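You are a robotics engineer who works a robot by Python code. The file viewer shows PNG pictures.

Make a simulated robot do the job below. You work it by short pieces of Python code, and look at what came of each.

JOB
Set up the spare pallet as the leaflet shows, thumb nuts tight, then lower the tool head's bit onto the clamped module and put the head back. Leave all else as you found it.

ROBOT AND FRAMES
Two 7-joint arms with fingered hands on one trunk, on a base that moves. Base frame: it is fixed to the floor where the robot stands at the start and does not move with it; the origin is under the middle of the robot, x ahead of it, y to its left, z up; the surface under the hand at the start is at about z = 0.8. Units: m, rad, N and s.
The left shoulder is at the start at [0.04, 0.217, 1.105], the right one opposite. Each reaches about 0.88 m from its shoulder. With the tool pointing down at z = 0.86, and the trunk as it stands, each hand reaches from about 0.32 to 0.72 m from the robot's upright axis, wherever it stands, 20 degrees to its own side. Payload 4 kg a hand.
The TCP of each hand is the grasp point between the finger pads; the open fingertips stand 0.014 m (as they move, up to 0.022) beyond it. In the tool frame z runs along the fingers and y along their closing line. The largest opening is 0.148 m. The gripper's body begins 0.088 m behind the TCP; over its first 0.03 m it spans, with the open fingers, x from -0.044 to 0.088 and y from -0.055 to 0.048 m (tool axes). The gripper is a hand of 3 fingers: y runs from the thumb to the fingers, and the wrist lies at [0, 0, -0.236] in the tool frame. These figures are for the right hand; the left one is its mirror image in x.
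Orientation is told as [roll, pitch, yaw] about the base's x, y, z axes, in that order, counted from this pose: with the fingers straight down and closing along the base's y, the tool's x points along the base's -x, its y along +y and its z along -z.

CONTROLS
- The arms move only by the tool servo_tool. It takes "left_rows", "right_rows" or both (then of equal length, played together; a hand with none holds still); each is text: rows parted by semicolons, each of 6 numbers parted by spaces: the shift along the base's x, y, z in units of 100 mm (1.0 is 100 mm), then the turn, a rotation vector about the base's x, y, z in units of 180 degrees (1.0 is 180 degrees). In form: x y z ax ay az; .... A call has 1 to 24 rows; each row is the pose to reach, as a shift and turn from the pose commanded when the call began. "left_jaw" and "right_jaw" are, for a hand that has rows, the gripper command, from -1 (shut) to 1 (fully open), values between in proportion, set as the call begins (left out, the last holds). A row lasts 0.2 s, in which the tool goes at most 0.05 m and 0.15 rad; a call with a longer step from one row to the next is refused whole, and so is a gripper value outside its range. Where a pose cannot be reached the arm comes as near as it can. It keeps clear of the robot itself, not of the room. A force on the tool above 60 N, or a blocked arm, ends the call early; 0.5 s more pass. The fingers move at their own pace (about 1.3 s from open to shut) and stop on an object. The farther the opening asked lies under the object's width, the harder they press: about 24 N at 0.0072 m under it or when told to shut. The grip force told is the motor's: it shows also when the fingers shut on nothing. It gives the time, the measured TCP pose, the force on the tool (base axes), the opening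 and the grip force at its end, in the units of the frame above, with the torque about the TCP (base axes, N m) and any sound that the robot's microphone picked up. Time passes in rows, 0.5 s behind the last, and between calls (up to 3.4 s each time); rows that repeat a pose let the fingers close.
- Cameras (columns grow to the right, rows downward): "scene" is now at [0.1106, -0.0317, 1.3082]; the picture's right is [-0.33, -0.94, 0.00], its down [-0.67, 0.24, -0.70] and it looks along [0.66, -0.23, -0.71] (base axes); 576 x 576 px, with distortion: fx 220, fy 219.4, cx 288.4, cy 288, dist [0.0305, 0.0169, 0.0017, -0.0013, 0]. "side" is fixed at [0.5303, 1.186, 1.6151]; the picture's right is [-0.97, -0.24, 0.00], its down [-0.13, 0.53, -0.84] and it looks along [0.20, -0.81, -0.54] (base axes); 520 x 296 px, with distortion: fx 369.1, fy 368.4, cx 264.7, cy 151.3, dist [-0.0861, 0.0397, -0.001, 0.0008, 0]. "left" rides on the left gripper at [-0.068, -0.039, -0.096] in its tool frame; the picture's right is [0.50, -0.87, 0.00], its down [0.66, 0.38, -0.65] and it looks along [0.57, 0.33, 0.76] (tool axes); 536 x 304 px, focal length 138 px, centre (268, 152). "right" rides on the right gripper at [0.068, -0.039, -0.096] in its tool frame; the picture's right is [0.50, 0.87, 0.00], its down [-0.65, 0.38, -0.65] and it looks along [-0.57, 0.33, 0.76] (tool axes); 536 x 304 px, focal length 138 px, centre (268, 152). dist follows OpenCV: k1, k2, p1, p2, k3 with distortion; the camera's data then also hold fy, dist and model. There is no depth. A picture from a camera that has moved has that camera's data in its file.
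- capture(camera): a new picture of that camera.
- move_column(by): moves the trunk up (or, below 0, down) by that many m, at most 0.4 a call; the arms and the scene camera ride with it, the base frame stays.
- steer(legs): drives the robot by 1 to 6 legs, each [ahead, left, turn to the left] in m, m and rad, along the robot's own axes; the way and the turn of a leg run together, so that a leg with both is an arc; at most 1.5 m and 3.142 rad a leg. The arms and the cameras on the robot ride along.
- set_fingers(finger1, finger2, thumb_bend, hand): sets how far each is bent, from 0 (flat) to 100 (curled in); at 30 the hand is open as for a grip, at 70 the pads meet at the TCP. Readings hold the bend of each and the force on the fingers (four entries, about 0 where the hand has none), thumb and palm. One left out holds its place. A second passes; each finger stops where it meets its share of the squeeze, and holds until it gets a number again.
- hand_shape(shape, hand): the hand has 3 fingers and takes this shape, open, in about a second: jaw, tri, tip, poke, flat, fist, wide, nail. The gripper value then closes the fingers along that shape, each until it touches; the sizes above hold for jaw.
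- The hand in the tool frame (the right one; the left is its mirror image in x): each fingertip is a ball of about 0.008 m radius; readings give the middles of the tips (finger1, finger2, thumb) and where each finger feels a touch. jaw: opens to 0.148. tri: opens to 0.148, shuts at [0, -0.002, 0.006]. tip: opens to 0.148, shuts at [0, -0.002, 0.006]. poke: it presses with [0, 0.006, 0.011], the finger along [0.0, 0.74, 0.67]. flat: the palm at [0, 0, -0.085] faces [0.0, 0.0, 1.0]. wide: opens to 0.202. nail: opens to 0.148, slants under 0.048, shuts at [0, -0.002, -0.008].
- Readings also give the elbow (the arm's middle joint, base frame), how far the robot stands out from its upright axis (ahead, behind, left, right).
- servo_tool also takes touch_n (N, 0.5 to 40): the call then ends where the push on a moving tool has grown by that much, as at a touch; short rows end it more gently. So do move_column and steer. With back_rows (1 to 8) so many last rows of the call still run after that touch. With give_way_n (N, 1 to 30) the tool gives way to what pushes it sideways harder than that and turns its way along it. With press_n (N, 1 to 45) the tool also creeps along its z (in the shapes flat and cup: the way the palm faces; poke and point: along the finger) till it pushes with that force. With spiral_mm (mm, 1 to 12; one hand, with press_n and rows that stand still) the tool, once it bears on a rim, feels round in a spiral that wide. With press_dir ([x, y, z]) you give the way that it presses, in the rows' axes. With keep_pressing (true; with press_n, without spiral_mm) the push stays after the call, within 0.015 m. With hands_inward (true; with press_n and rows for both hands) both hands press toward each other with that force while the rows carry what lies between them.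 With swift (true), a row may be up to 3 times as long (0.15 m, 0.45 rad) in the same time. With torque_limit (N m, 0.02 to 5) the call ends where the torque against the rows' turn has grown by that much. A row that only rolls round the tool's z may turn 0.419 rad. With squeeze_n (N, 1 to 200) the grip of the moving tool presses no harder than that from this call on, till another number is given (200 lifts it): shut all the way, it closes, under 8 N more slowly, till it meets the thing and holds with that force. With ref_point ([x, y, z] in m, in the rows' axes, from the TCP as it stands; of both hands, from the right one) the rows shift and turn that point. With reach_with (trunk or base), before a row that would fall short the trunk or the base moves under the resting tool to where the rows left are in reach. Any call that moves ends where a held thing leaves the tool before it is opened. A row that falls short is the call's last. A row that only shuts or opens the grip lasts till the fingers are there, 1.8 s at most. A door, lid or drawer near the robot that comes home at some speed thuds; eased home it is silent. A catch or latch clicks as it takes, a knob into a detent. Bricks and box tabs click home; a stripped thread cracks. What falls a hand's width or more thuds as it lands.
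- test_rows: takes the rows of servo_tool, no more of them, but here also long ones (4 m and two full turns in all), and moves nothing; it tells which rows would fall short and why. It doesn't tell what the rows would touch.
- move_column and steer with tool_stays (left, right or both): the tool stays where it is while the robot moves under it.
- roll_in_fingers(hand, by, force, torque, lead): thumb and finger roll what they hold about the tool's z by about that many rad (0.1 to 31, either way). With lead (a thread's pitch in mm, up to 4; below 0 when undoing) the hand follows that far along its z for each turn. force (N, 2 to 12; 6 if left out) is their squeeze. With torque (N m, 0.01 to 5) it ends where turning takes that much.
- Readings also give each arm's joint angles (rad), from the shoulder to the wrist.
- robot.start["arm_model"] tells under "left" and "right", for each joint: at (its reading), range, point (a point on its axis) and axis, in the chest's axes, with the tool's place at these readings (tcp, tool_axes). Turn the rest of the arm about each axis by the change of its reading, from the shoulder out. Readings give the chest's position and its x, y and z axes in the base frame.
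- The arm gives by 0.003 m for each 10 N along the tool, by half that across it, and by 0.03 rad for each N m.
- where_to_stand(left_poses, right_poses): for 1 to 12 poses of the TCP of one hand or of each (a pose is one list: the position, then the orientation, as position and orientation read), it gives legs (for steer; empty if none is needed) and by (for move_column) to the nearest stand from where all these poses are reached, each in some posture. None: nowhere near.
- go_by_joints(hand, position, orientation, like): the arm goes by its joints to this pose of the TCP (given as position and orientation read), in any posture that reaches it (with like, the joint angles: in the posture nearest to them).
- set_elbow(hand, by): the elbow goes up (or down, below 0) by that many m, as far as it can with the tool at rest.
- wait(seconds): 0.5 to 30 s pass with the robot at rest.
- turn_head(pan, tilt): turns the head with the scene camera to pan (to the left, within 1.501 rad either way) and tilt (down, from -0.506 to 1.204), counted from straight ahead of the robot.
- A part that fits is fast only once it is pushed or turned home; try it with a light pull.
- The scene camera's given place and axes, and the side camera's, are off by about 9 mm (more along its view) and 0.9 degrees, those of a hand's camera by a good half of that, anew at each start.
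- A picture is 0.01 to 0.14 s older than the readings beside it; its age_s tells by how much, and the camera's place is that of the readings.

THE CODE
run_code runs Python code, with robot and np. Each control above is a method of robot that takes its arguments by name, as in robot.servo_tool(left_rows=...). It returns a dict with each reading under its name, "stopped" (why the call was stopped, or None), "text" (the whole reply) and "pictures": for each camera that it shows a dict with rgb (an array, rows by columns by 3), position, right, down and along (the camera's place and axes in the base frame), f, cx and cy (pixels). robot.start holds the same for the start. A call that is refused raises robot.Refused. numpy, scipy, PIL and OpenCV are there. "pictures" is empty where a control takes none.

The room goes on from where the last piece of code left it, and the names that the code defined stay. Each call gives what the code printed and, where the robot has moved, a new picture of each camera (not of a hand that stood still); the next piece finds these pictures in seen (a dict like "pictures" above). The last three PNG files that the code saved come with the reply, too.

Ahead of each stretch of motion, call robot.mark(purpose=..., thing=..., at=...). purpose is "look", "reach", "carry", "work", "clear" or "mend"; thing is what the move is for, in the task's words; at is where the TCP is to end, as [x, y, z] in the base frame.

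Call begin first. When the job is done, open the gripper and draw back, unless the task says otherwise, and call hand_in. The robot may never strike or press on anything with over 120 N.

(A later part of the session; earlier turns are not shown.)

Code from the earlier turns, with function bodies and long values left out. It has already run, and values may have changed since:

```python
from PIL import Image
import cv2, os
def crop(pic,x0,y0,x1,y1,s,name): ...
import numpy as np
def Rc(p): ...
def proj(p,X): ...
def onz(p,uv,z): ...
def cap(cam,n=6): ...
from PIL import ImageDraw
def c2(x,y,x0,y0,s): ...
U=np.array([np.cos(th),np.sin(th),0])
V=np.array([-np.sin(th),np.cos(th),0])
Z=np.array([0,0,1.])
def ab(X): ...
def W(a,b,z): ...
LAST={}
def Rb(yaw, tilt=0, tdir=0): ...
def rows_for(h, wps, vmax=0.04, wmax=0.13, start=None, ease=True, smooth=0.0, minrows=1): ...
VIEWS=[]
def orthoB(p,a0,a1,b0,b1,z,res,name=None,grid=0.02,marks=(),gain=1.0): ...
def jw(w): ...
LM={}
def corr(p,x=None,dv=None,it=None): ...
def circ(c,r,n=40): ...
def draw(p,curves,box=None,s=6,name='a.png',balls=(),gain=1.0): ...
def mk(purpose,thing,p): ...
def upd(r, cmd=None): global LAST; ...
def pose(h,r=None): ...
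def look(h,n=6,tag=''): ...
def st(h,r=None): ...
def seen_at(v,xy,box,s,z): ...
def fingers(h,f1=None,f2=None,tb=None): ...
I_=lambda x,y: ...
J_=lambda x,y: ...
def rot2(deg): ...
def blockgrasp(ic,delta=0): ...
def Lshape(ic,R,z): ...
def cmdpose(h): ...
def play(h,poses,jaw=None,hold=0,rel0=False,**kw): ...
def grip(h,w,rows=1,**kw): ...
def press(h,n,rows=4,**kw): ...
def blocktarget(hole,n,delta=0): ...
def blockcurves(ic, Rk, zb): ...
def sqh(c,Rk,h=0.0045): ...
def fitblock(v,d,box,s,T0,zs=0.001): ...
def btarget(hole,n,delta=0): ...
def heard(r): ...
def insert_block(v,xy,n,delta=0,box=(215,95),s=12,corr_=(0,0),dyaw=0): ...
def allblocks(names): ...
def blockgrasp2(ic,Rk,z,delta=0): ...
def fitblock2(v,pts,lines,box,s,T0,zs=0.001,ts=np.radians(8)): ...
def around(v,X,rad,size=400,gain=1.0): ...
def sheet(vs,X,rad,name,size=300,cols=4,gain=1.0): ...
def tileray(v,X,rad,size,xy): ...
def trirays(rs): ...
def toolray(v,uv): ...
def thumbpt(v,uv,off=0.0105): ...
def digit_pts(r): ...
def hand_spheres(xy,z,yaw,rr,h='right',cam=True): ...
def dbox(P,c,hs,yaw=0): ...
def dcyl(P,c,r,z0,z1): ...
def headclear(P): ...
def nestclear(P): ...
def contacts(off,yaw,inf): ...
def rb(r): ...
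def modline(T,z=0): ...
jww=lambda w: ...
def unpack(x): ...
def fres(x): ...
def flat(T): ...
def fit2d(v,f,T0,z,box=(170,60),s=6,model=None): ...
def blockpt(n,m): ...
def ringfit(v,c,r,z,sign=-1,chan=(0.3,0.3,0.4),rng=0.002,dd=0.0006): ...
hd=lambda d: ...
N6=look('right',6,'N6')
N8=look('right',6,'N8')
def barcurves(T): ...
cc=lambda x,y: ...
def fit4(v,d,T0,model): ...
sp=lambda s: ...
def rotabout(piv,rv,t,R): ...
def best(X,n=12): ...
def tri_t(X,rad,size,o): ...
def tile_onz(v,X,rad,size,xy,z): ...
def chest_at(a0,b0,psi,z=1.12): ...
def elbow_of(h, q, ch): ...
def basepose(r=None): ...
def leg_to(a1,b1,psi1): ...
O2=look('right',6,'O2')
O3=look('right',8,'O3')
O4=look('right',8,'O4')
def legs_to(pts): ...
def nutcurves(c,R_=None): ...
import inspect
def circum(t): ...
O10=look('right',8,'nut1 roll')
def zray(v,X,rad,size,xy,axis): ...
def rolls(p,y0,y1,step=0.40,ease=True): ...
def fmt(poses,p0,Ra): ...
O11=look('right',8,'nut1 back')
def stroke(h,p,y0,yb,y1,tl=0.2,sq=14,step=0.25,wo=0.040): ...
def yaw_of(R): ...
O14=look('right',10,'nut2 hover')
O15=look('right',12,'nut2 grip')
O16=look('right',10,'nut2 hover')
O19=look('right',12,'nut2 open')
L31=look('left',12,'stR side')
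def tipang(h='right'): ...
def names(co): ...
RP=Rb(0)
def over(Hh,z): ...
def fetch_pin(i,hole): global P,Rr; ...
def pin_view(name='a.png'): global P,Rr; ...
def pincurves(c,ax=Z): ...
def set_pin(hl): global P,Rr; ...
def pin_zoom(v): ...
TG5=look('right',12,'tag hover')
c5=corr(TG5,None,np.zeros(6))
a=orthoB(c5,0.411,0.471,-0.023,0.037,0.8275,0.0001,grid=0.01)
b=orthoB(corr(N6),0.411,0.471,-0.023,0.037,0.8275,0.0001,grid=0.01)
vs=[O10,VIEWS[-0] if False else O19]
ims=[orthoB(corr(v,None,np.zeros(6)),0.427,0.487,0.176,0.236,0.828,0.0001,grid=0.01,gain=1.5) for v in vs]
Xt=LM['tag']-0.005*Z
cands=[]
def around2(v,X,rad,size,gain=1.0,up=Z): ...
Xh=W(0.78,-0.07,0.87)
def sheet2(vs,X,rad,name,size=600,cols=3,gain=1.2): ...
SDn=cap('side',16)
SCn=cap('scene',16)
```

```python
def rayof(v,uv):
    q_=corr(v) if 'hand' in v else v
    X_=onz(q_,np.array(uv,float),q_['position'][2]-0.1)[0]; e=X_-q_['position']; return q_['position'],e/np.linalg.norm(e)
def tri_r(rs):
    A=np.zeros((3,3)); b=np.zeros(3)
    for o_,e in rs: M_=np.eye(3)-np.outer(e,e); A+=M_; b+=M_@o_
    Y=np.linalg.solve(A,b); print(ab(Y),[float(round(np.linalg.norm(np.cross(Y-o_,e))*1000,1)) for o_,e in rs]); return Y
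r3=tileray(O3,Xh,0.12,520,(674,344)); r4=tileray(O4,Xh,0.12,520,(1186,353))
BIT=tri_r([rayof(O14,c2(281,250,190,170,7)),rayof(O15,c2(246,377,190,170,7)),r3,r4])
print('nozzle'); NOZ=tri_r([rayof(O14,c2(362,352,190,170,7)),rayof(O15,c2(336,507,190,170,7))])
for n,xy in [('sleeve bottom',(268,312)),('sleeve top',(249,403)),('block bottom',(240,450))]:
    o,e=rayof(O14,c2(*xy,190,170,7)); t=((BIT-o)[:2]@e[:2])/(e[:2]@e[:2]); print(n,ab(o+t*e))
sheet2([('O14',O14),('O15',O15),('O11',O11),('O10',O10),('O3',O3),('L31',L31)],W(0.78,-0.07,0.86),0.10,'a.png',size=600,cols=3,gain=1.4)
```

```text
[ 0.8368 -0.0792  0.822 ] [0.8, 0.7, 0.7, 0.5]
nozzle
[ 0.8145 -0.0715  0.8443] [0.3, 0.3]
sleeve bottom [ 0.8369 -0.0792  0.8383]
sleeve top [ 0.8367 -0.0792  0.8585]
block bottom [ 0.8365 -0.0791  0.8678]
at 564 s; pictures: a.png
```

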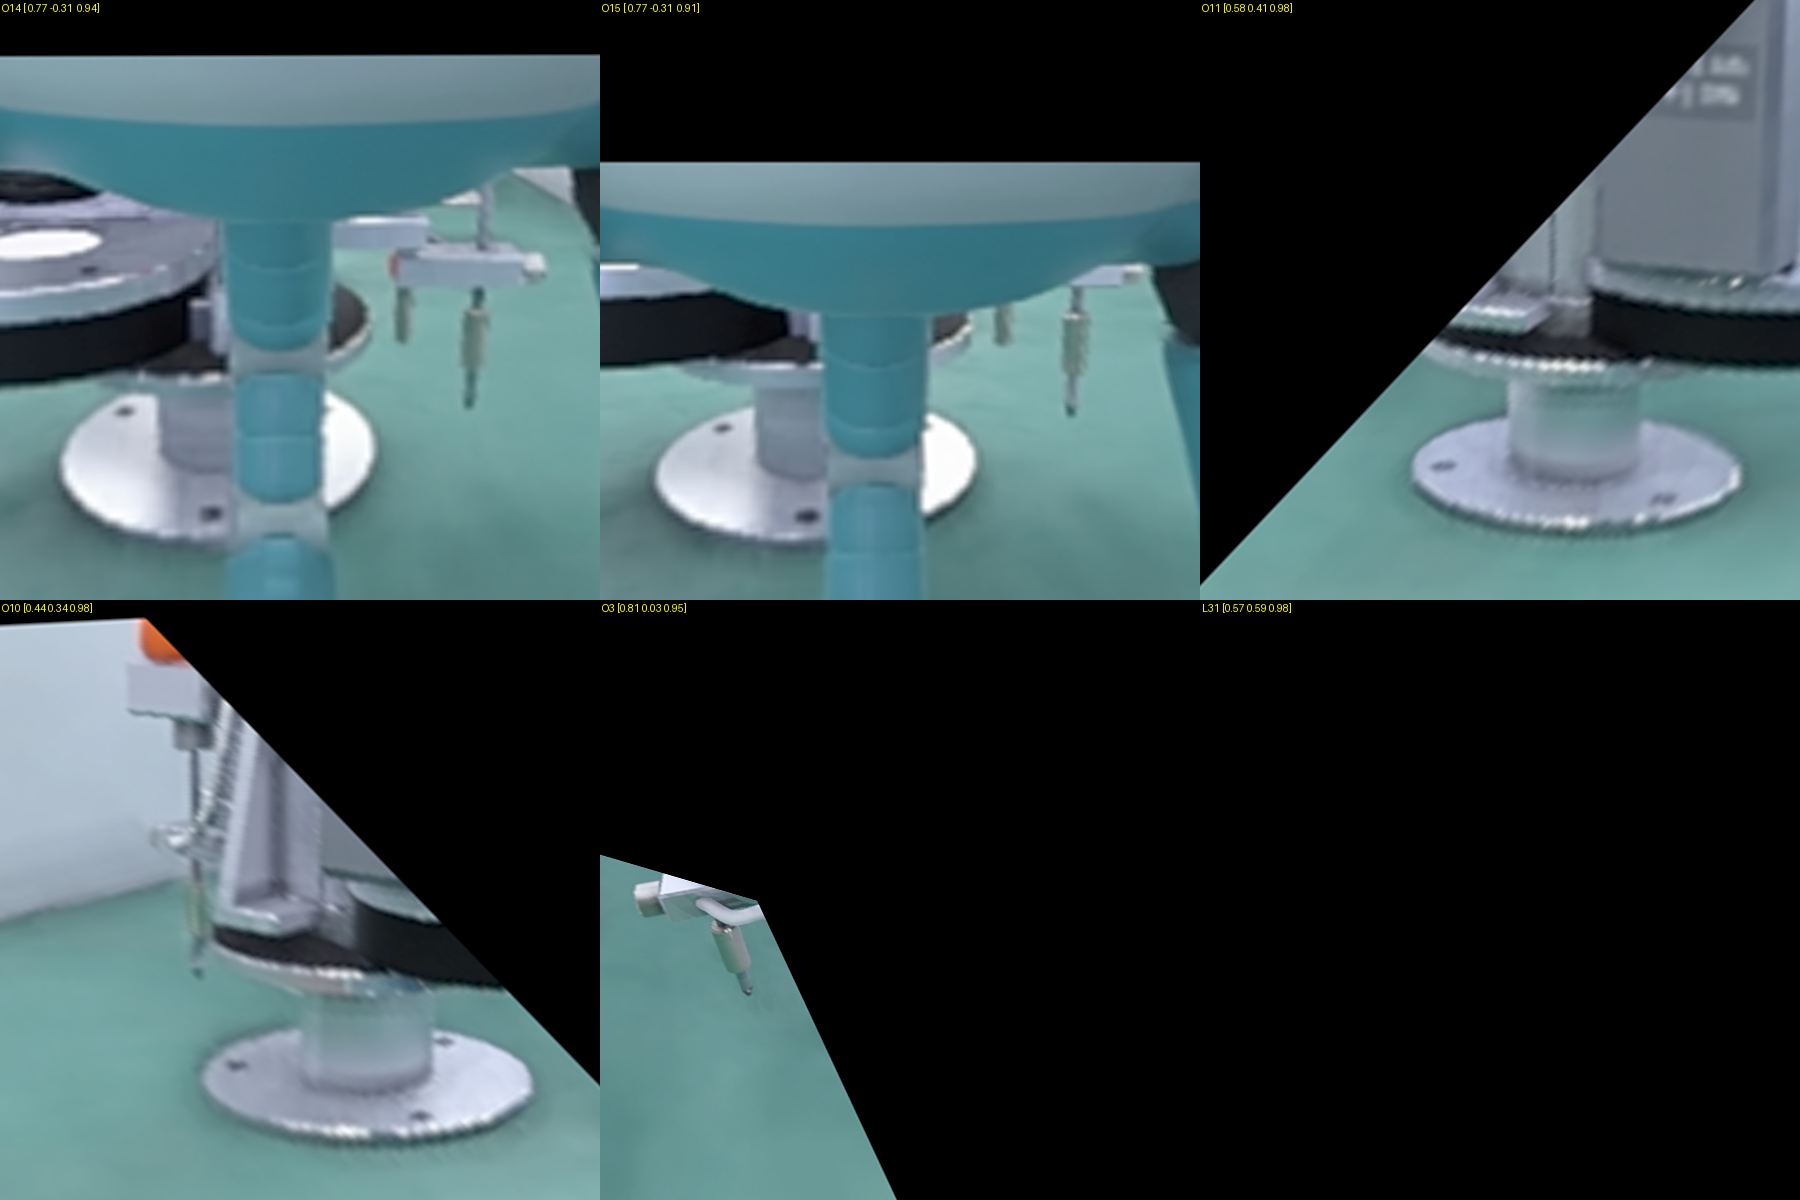

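```python
def play2c(pl,pr,jl=None,jr=None,**kw):
    n=max(len(pl),len(pr)); pl=list(pl)+[pl[-1]]*(n-len(pl)); pr=list(pr)+[pr[-1]]*(n-len(pr)); assert n<=24
    args=dict(left_rows=fmt(pl,*cmdpose('left')),right_rows=fmt(pr,*cmdpose('right')))
    if jl is not None: args['left_jaw']=float(jl)
    if jr is not None: args['right_jaw']=float(jr)
    r=robot.servo_tool(**args,**kw)
    return upd(r,None) if r['stopped'] else upd(r,{'left':pl[-1],'right':pr[-1]})
TAG=W(0.4405,0.0078,0.8265); RT=Rb(90.5)
gt=TAG-0.009*U-RT@np.array([-0.001,-0.0005,0]); gt[2]=0.829
P,Rr=pose('left'); park=W(0.45,0.575,0.89)
pL=[(P+0.001*Z,RP),(P+0.004*Z,RP)]+rows_for('left',[(P+0.042*Z,RP),(P+0.05*Z+0.05*V,Rb(15)),(park,Rb(67))],start=(P+0.004*Z,RP),vmax=0.032,wmax=0.14,smooth=0.6)
pR=rows_for('right',[(gt+0.025*Z,RT),(gt+0.004*Z,RT)],vmax=0.012,wmax=0.07,smooth=0.6)
print(len(pL),len(pR)); pR=[pose('right')]*(len(pL)-len(pR))+pR
mk('reach','tag',gt)
r=play2c(pL,pR,jl=jw(0.028),jr=jw(0.064)); st('left',r); st('right')
TG6=look('right',12,'tag pre'); P,Rr=pose('right')
def rect(c,hx,hy,psi=0.0):
    u=rot2(psi)@U; v=rot2(psi)@V; return np.array([c+sx*hx*u+sy*hy*v for sx,sy in [(1,1),(1,-1),(-1,-1),(-1,1),(1,1)]])
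draw(TG6,[rect(TAG,0.014,0.009,0.5),rect(TAG-0.002*Z,0.016,0.011,0.5),circ(TAG,0.0058)],box=(220,100,320,180),s=12,name='a.png')
LP=look('left',10,'park'); crop(LP,0,0,536,304,2,'b.png'); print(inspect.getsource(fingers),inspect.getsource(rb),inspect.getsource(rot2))
```

```text
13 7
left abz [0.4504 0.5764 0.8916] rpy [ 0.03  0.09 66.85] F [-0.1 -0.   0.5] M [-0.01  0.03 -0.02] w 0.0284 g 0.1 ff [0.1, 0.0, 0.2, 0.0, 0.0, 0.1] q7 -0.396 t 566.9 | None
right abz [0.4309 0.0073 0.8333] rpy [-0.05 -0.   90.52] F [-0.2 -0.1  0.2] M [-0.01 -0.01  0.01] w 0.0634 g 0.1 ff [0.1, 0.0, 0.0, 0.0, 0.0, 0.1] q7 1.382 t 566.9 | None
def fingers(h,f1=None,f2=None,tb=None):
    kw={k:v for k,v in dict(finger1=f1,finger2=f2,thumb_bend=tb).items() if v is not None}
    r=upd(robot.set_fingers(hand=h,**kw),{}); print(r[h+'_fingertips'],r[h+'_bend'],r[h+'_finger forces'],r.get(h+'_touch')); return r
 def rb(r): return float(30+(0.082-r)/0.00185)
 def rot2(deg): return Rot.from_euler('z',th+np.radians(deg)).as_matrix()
at 567 s; pictures: scene, right, left, side, a.png, b.png
```

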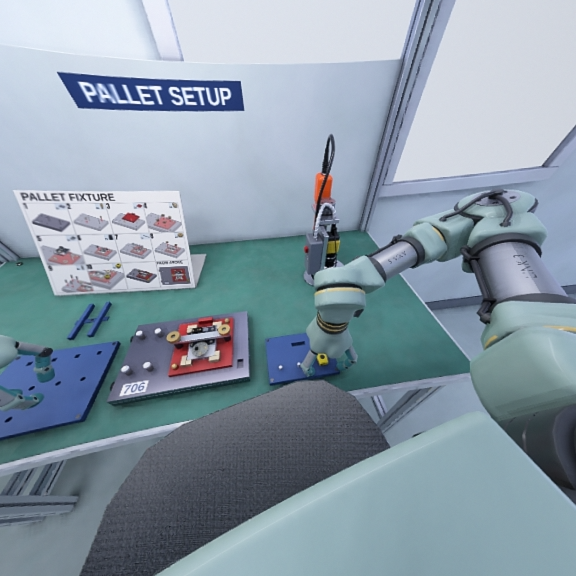

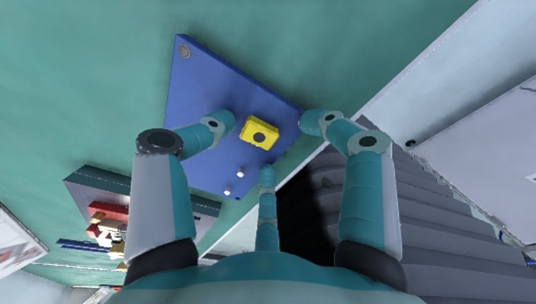

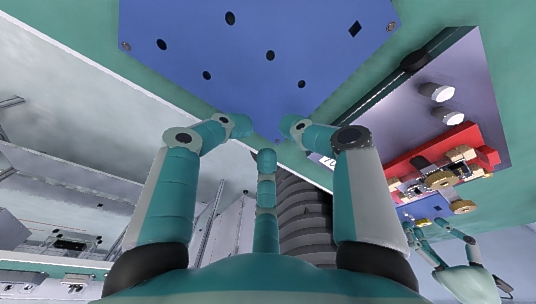

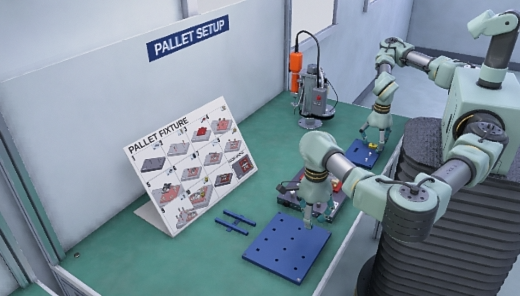

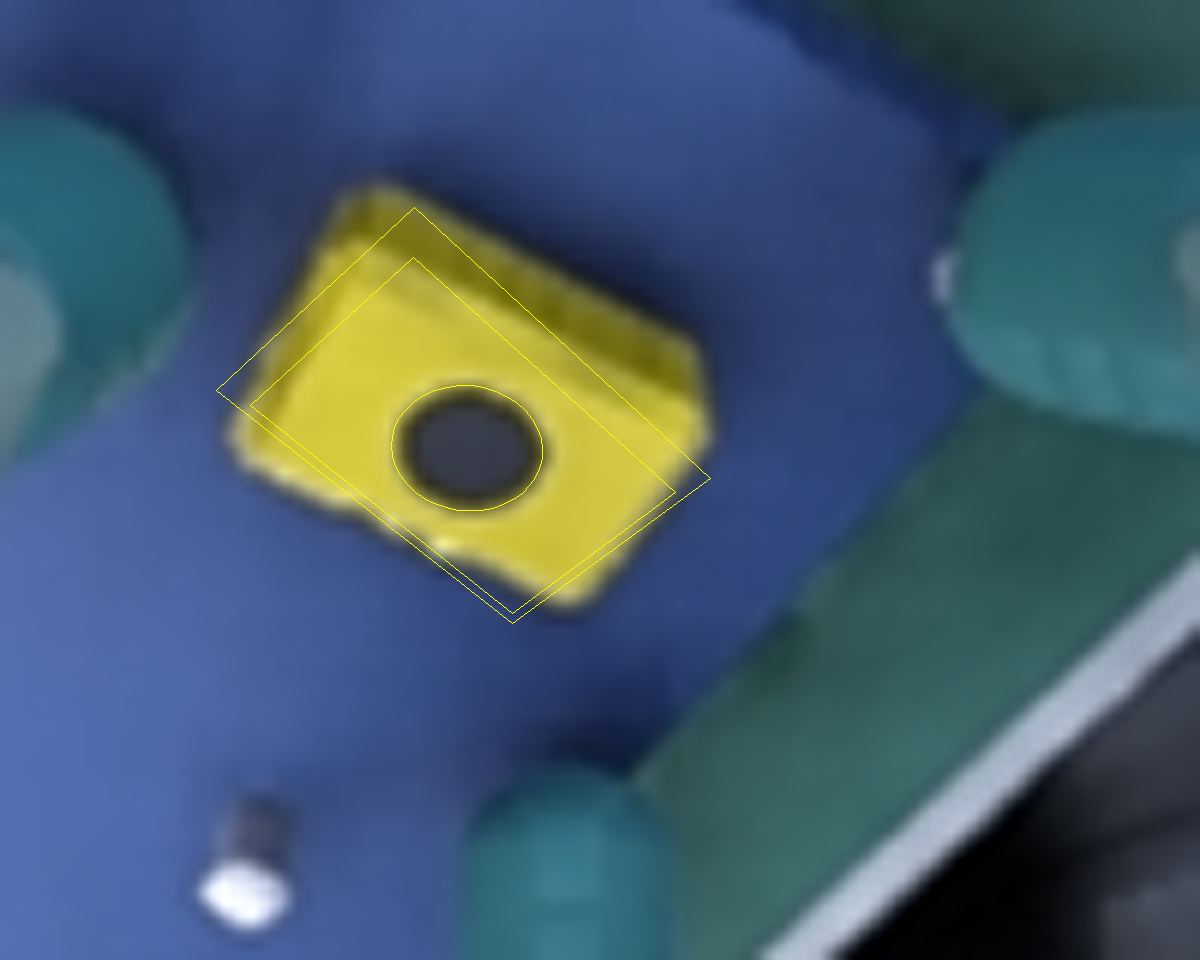

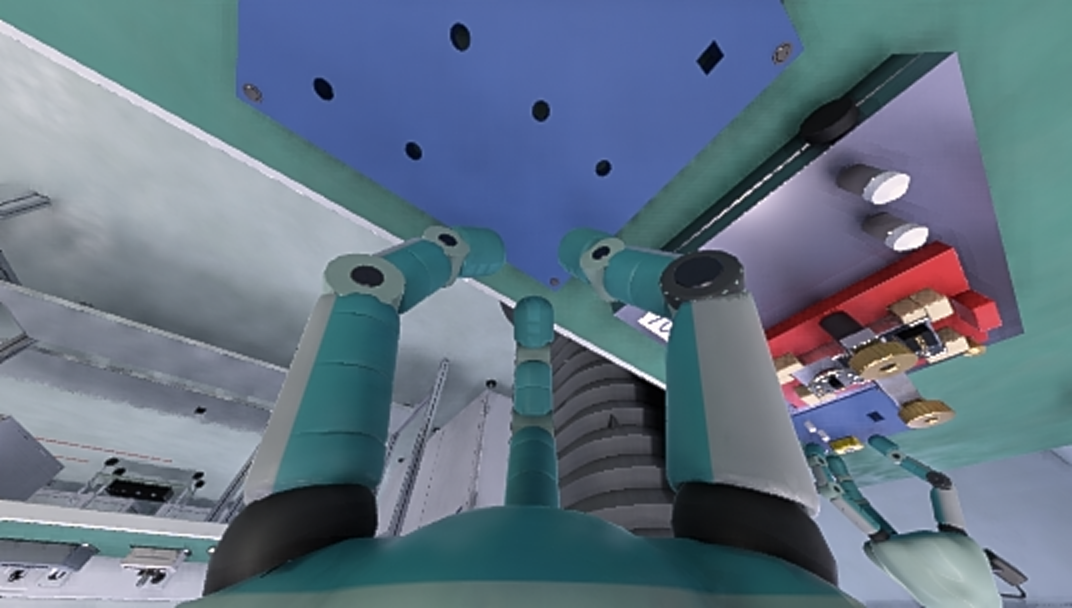

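```python
def rect(c,hx,hy,psi=0.0):
    u=rot2(psi)[:,0]; v=rot2(psi)[:,1]; return np.array([c+sx*hx*u+sy*hy*v for sx,sy in [(1,1),(1,-1),(-1,-1),(-1,1),(1,1)]])
TAG=seen_at(TG6,(473,450),(220,100),12,0.8265); print(ab(TAG))
gt=TAG-0.009*U-RT@np.array([-0.001,-0.0005,0]); gt[2]=0.8288
r=play('right',[(gt,RT)],squeeze_n=14); st('right')
r=fingers('right',round(rb(0.0138),1),round(rb(0.0138),1),round(rb(0.0273),1)); st('right')
TG7=look('right',12,'tag grip'); P,Rr=pose('right')
draw(TG7,[rect(TAG,0.014,0.009,0.5),rect(TAG-0.002*Z,0.016,0.011,0.5),circ(TAG,0.0058)],box=(220,100,320,180),s=12,name='a.png')
print([ab(P+Rr@np.array(t_)-TAG) for t_ in LAST['right_fingertips']])
```

```text
[0.4401 0.0076 0.8265]
right abz [0.4305 0.0071 0.829 ] rpy [-0.02  0.01 90.52] F [0.1 0.3 2.9] M [-0.01  0.07 -0.04] w 0.0638 g 0.1 ff [0.5, 1.3, 0.0, 0.0, 0.0, 0.0] q7 1.386 t 567.5 | None
[[0.0302, 0.016, 0.0072], [-0.0307, 0.0165, 0.0072], [0.0007, -0.0304, 0.0066]] [55.0, 55.0, 59.0] [1.5, 2.3, 0.1, 0.0, 0.8, 0.1] [[0.0285, 0.0189, 0.0176], [-0.031, 0.0195, 0.0169], [0.0003, -0.0227, 0.0068]]
right abz [0.4315 0.0071 0.8307] rpy [-0.13 -0.05 90.46] F [1.7 0.2 4.2] M [-0.    0.04 -0.02] w 0.0408 g 2.6 ff [1.5, 2.3, 0.1, 0.0, 0.8, 0.1] q7 1.382 t 568.8 | None
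[array([-0.0243, -0.0308, -0.003 ]), array([-0.0253,  0.0301, -0.003 ]), array([ 0.0218, -0.0009, -0.0023])]
at 569 s; pictures: scene, right, side, a.png
```

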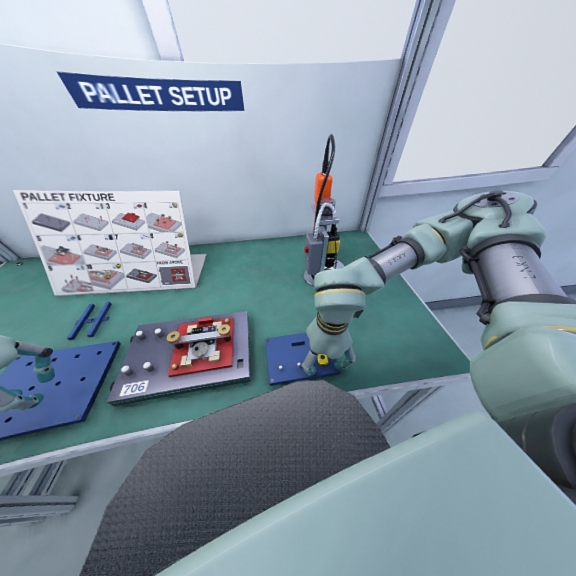

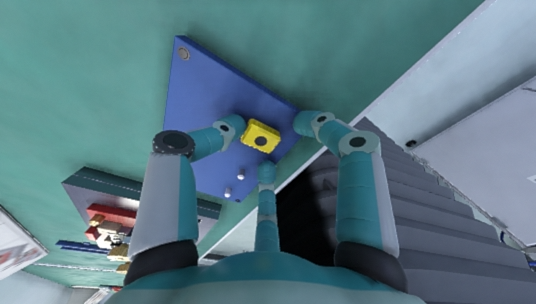

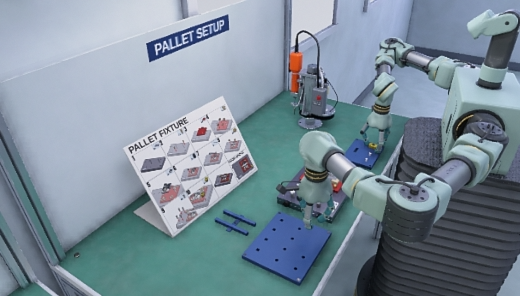

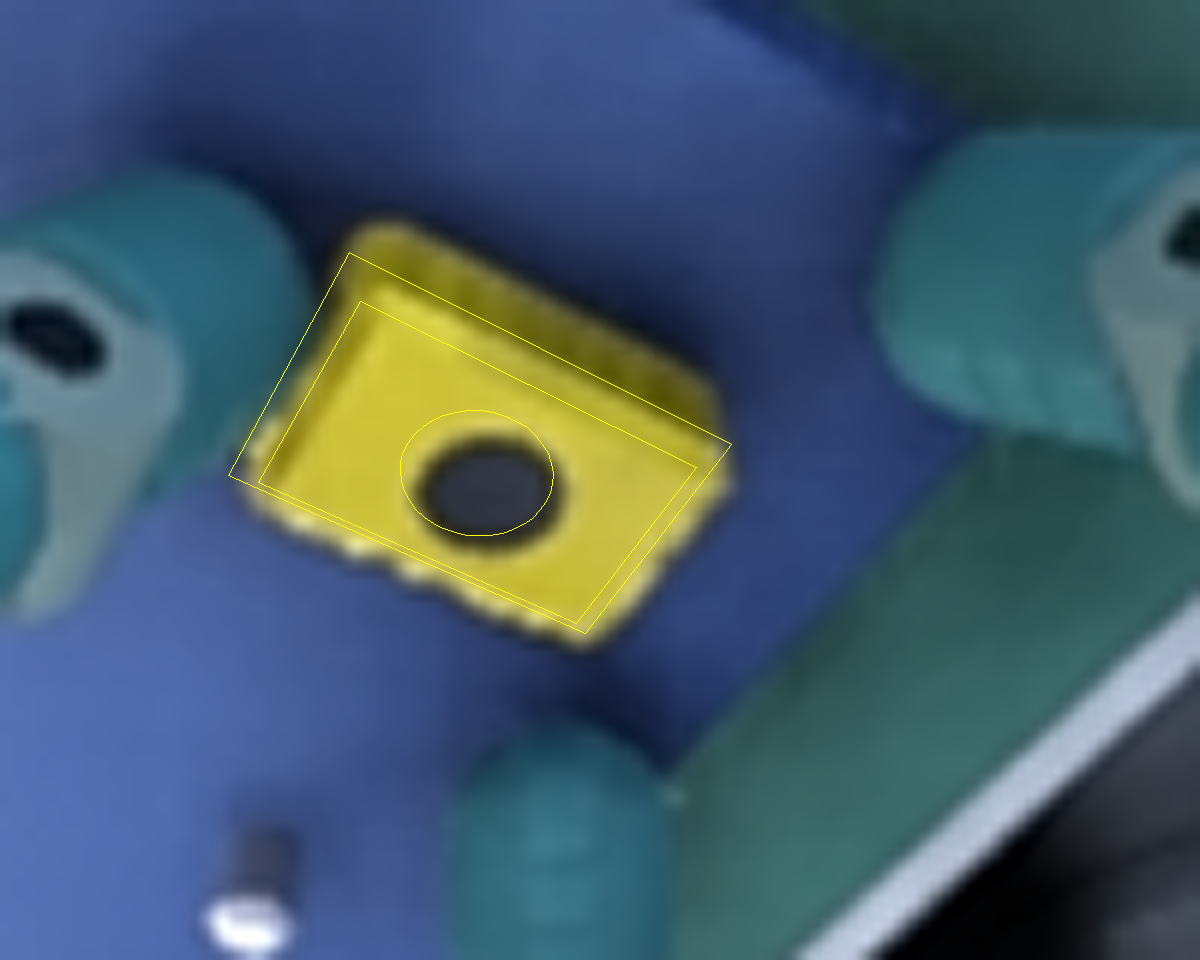

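```python
mk('mend','tag',gt)
r=upd(robot.servo_tool(right_rows=fmt([(gt+0.003*Z,RT)],gt,RT)),{'right':(gt+0.003*Z,RT)}); st('right')
r=fingers('right',round(rb(0.0215),1),round(rb(0.0215),1),round(rb(0.033),1))
r=upd(robot.servo_tool(right_rows=fmt([(gt+0.0003*Z,RT)],gt+0.003*Z,RT)),{'right':(gt+0.0003*Z,RT)}); st('right')
TG8=look('right',12,'tag grip'); P,Rr=pose('right')
draw(TG8,[rect(TAG,0.014,0.009,0.5),rect(TAG-0.002*Z,0.016,0.011,0.5),circ(TAG,0.0058)],box=(220,100,320,180),s=12,name='a.png')
print([ab(P+Rr@np.array(t_)-TAG) for t_ in LAST['right_fingertips']])
```

```text
right abz [0.4337 0.0068 0.832 ] rpy [-0.16  0.01 90.56] F [ 4.7 -0.2  1.1] M [-0.   -0.1  -0.02] w 0.0392 g 2.9 ff [0.0, 0.1, 0.0, 0.1, 5.6, 0.0] q7 1.379 t 569.9 | stopped in row 1 (right hand): the held thing left the tool; the commanded pose is now the measured one
[[0.0199, 0.0116, 0.0063], [-0.0199, 0.0122, 0.0056], [0.0002, -0.0342, 0.0062]] [62.0, 62.0, 56.0] [0.1, 0.1, 0.0, 0.0, 0.2, 0.1] None
right abz [0.4308 0.0086 0.8283] rpy [ 0.13  0.09 90.48] F [-0.8 -0.1  1.5] M [0.   0.   0.01] w 0.0344 g 0.5 ff [0.0, 1.4, 0.0, 0.0, 0.1, 0.1] q7 1.382 t 571.7 | None
[array([-0.0207, -0.0189, -0.0044]), array([-0.0207,  0.0213, -0.0036]), array([ 0.0249,  0.0012, -0.0045])]
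at 572 s; pictures: scene, right, side, a.png
```

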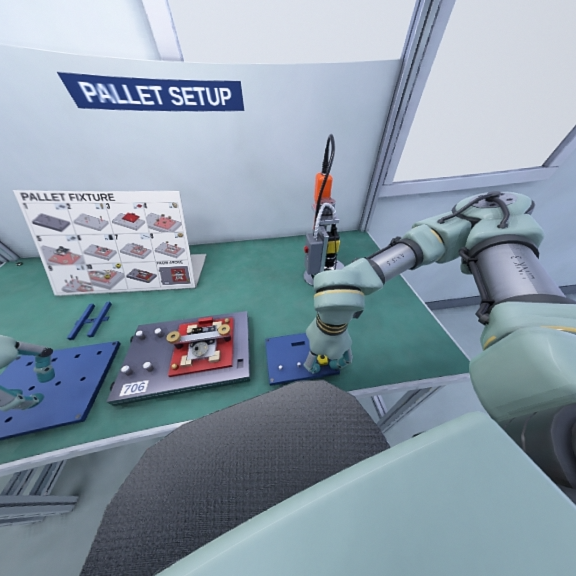

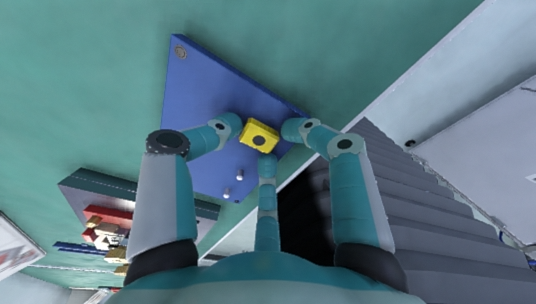

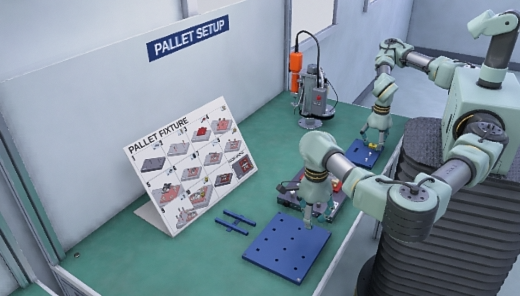

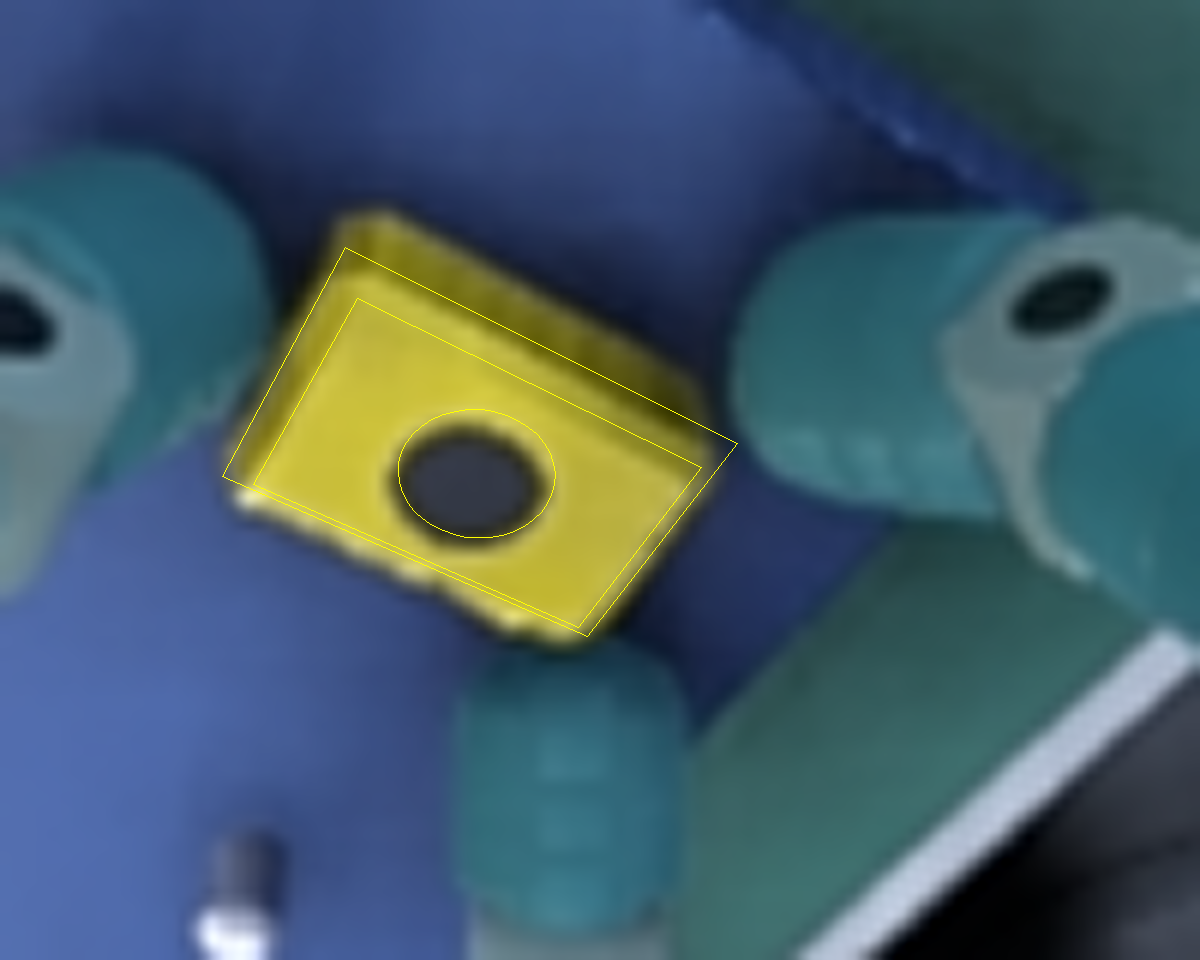

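```python
TAG=seen_at(TG8,(467,486),(220,100),12,0.8265); print(ab(TAG))
gt=TAG-0.009*U-RT@np.array([-0.0003,-0.0003,0]); gt[2]=0.8296; print(ab(gt))
mk('reach','tag',gt)
r=play('right',[(gt,RT)],rel0=True); st('right')
r=fingers('right',round(rb(0.0135),1),round(rb(0.0135),1),round(rb(0.027),1)); st('right')
TG9=look('right',12,'tag grip'); P,Rr=pose('right')
draw(TG9,[rect(TAG,0.014,0.009,0.5),rect(TAG-0.002*Z,0.016,0.011,0.5),circ(TAG,0.0058)],box=(220,100,320,180),s=12,name='a.png')
print([ab(P+Rr@np.array(t_)-TAG) for t_ in LAST['right_fingertips']])
```

```text
[0.4403 0.0087 0.8265]
[0.431  0.0084 0.8296]
right abz [0.4315 0.008  0.8296] rpy [ 0.05  0.04 90.48] F [ 0.2 -0.   0.3] M [-0.    0.01 -0.03] w 0.0344 g 0.0 ff [0.1, 0.1, 0.1, 0.0, 0.0, 0.0] q7 1.379 t 572.4 | None
[[0.0171, 0.0099, 0.009], [-0.0168, 0.0111, 0.0086], [0.0004, -0.0273, 0.0058]] [62.0, 63.0, 60.0] [4.6, 7.4, 0.0, 0.0, 7.3, 0.1] [[0.0131, 0.0084, 0.0115], [-0.014, 0.0087, 0.0127], [0.0, -0.0217, 0.0071]]
right abz [0.4319 0.0073 0.8315] rpy [-0.02 -0.   90.5 ] F [ 1.6 -0.5  7.1] M [ 0.03  0.03 -0.01] w 0.0271 g 9.9 ff [4.6, 7.4, 0.0, 0.0, 7.3, 0.1] q7 1.375 t 573.5 | None
[array([-0.0182, -0.0186, -0.004 ]), array([-0.0197,  0.0152, -0.0036]), array([ 0.0189, -0.0016, -0.0008])]
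at 574 s; pictures: scene, right, side, a.png
```

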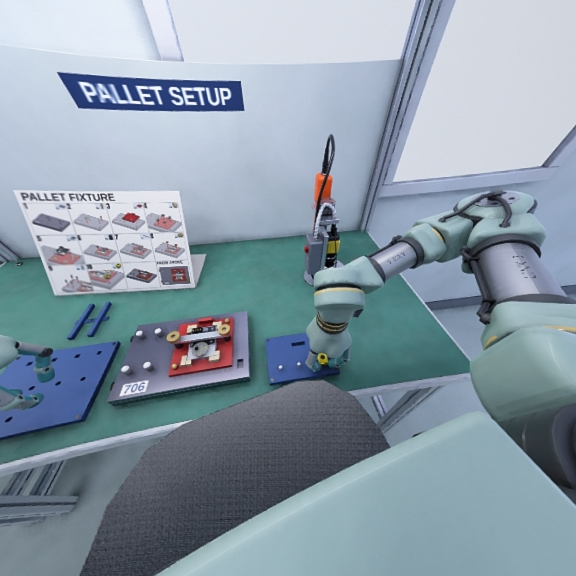

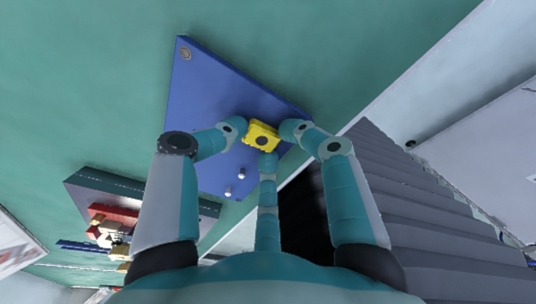

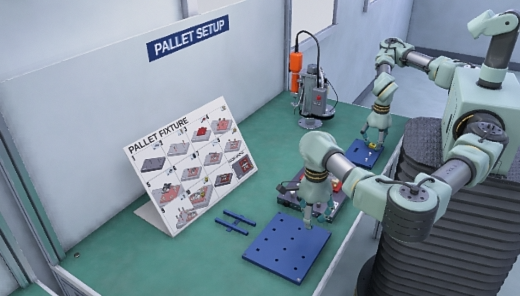

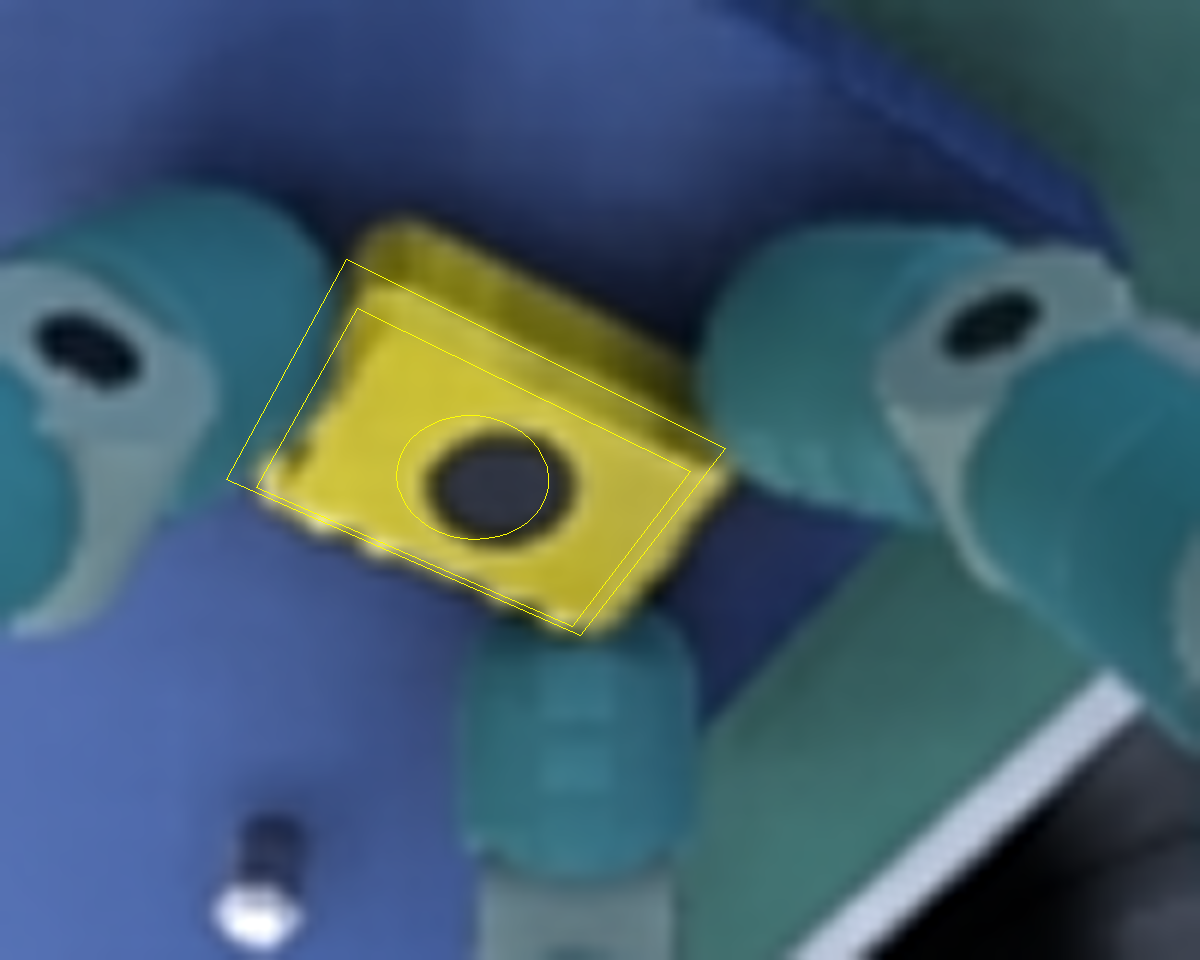

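```python
P,Rr=pose('right'); PK=W(0.457,0.2058,0.828)
mk('carry','tag',PK-0.009*U+0.016*Z)
r=play('right',[(P+0.003*Z,RT),(P+0.008*Z,RT),(P+0.015*Z,RT),(P+0.024*Z,RT)]); st('right',r); print(LAST['right_fingertips'],LAST.get('right_touch'))
TG10=look('right',12,'tag lifted'); P2,Rr=pose('right'); ITG=RT.T@(seen_at(TG9,(500,490),(220,100),12,0.8265)-P); print(ITG)
c_=P2+Rr@ITG
draw(TG10,[rect(c_,0.014,0.009,0.5),rect(c_-0.002*Z,0.016,0.011,0.5),circ(c_,0.0058)],box=(220,100,320,180),s=12,name='a.png')
LP2=look('left',10,'tag side'); sheet2([('LP2',LP2)],c_-0.01*Z,0.04,'c.png',size=600,cols=1,gain=1.2)
```

```text
right abz [0.4317 0.0076 0.8579] rpy [ 0.18  0.1  90.55] F [-1.  -0.3  0.2] M [-0.04 -0.   -0.02] w 0.0266 g 3.1 ff [2.6, 2.6, 0.1, 0.1, 0.1, 0.0] q7 1.356 t 575.5 | None
[[0.0175, 0.0092, 0.0081], [-0.018, 0.0091, 0.0099], [0.0001, -0.0289, 0.0063]] [[0.0112, 0.0096, 0.0079], [-0.0111, 0.009, 0.009], None]
[-0.0012037  -0.00617198  0.00496593]
at 575 s; pictures: scene, right, side, a.png, c.png
```

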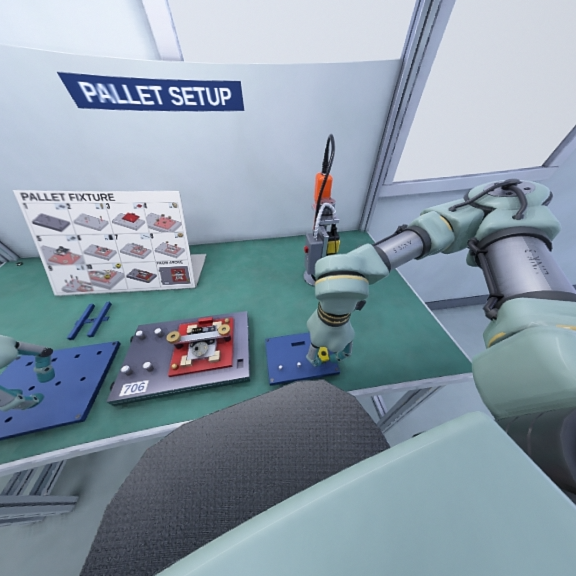

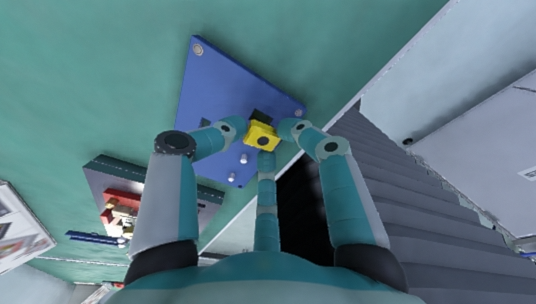

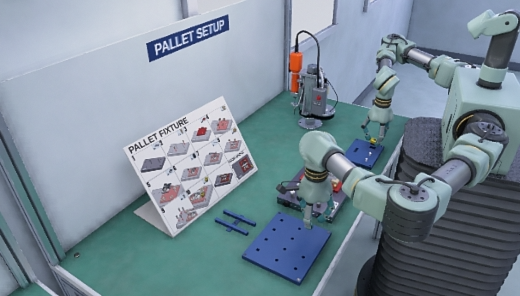

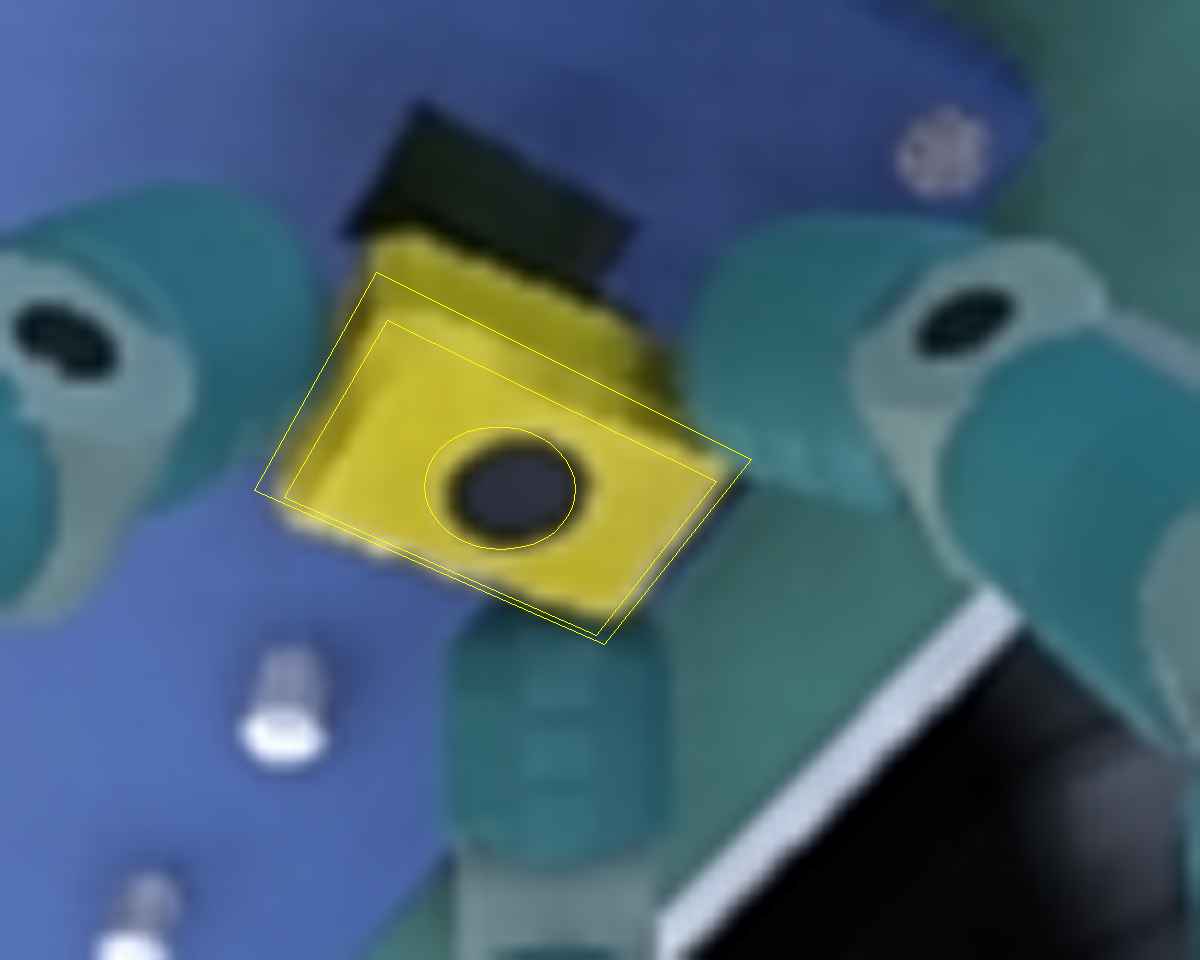

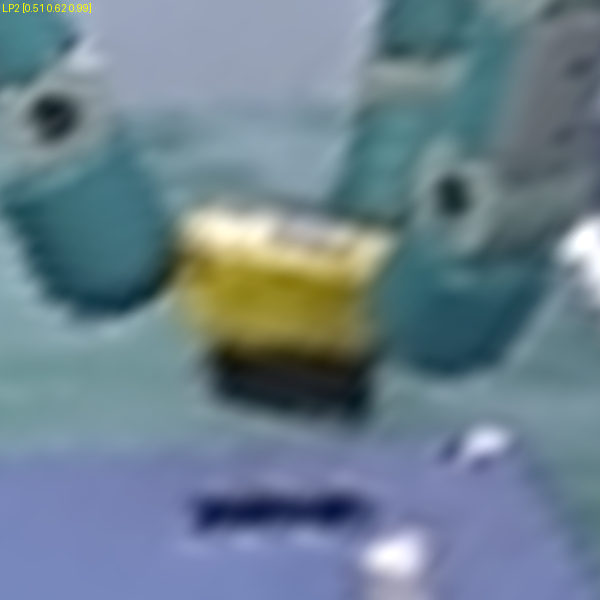

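```python
mk('mend','tag',pose('right')[0])
r=fingers('right',68.5,68.5,62.5); st('right')
TG11=look('right',12,'tag lifted'); P2,Rr=pose('right'); c_=P2+Rr@ITG
draw(TG11,[rect(c_,0.014,0.009,0.5),rect(c_-0.002*Z,0.016,0.011,0.5),circ(c_,0.0058)],box=(220,100,320,180),s=12,name='a.png')
LP3=look('left',16,'tag side'); SD4=cap('scene',12); sheet2([('LP3',LP3),('scene',SD4)],c_-0.01*Z,0.04,'c.png',size=600,cols=2,gain=1.2)
```

```text
[[0.0163, 0.0081, 0.0084], [-0.0175, 0.009, 0.0099], [-0.0001, -0.0151, 0.0038]] [63.0, 63.0, 64.0] [3.5, 3.5, 0.0, 0.0, 2.4, 0.0] [[0.0113, 0.008, 0.009], [-0.0115, 0.0086, 0.0093], [0.0001, -0.0091, 0.0057]]
right abz [0.4318 0.0077 0.8578] rpy [ 0.18  0.1  90.55] F [-0.1  0.1  0.2] M [0.02 0.02 0.02] w 0.0137 g 4.5 ff [3.5, 3.5, 0.0, 0.0, 2.4, 0.0] q7 1.356 t 576.3 | None
at 576 s; pictures: scene, right, side, a.png, c.png
```

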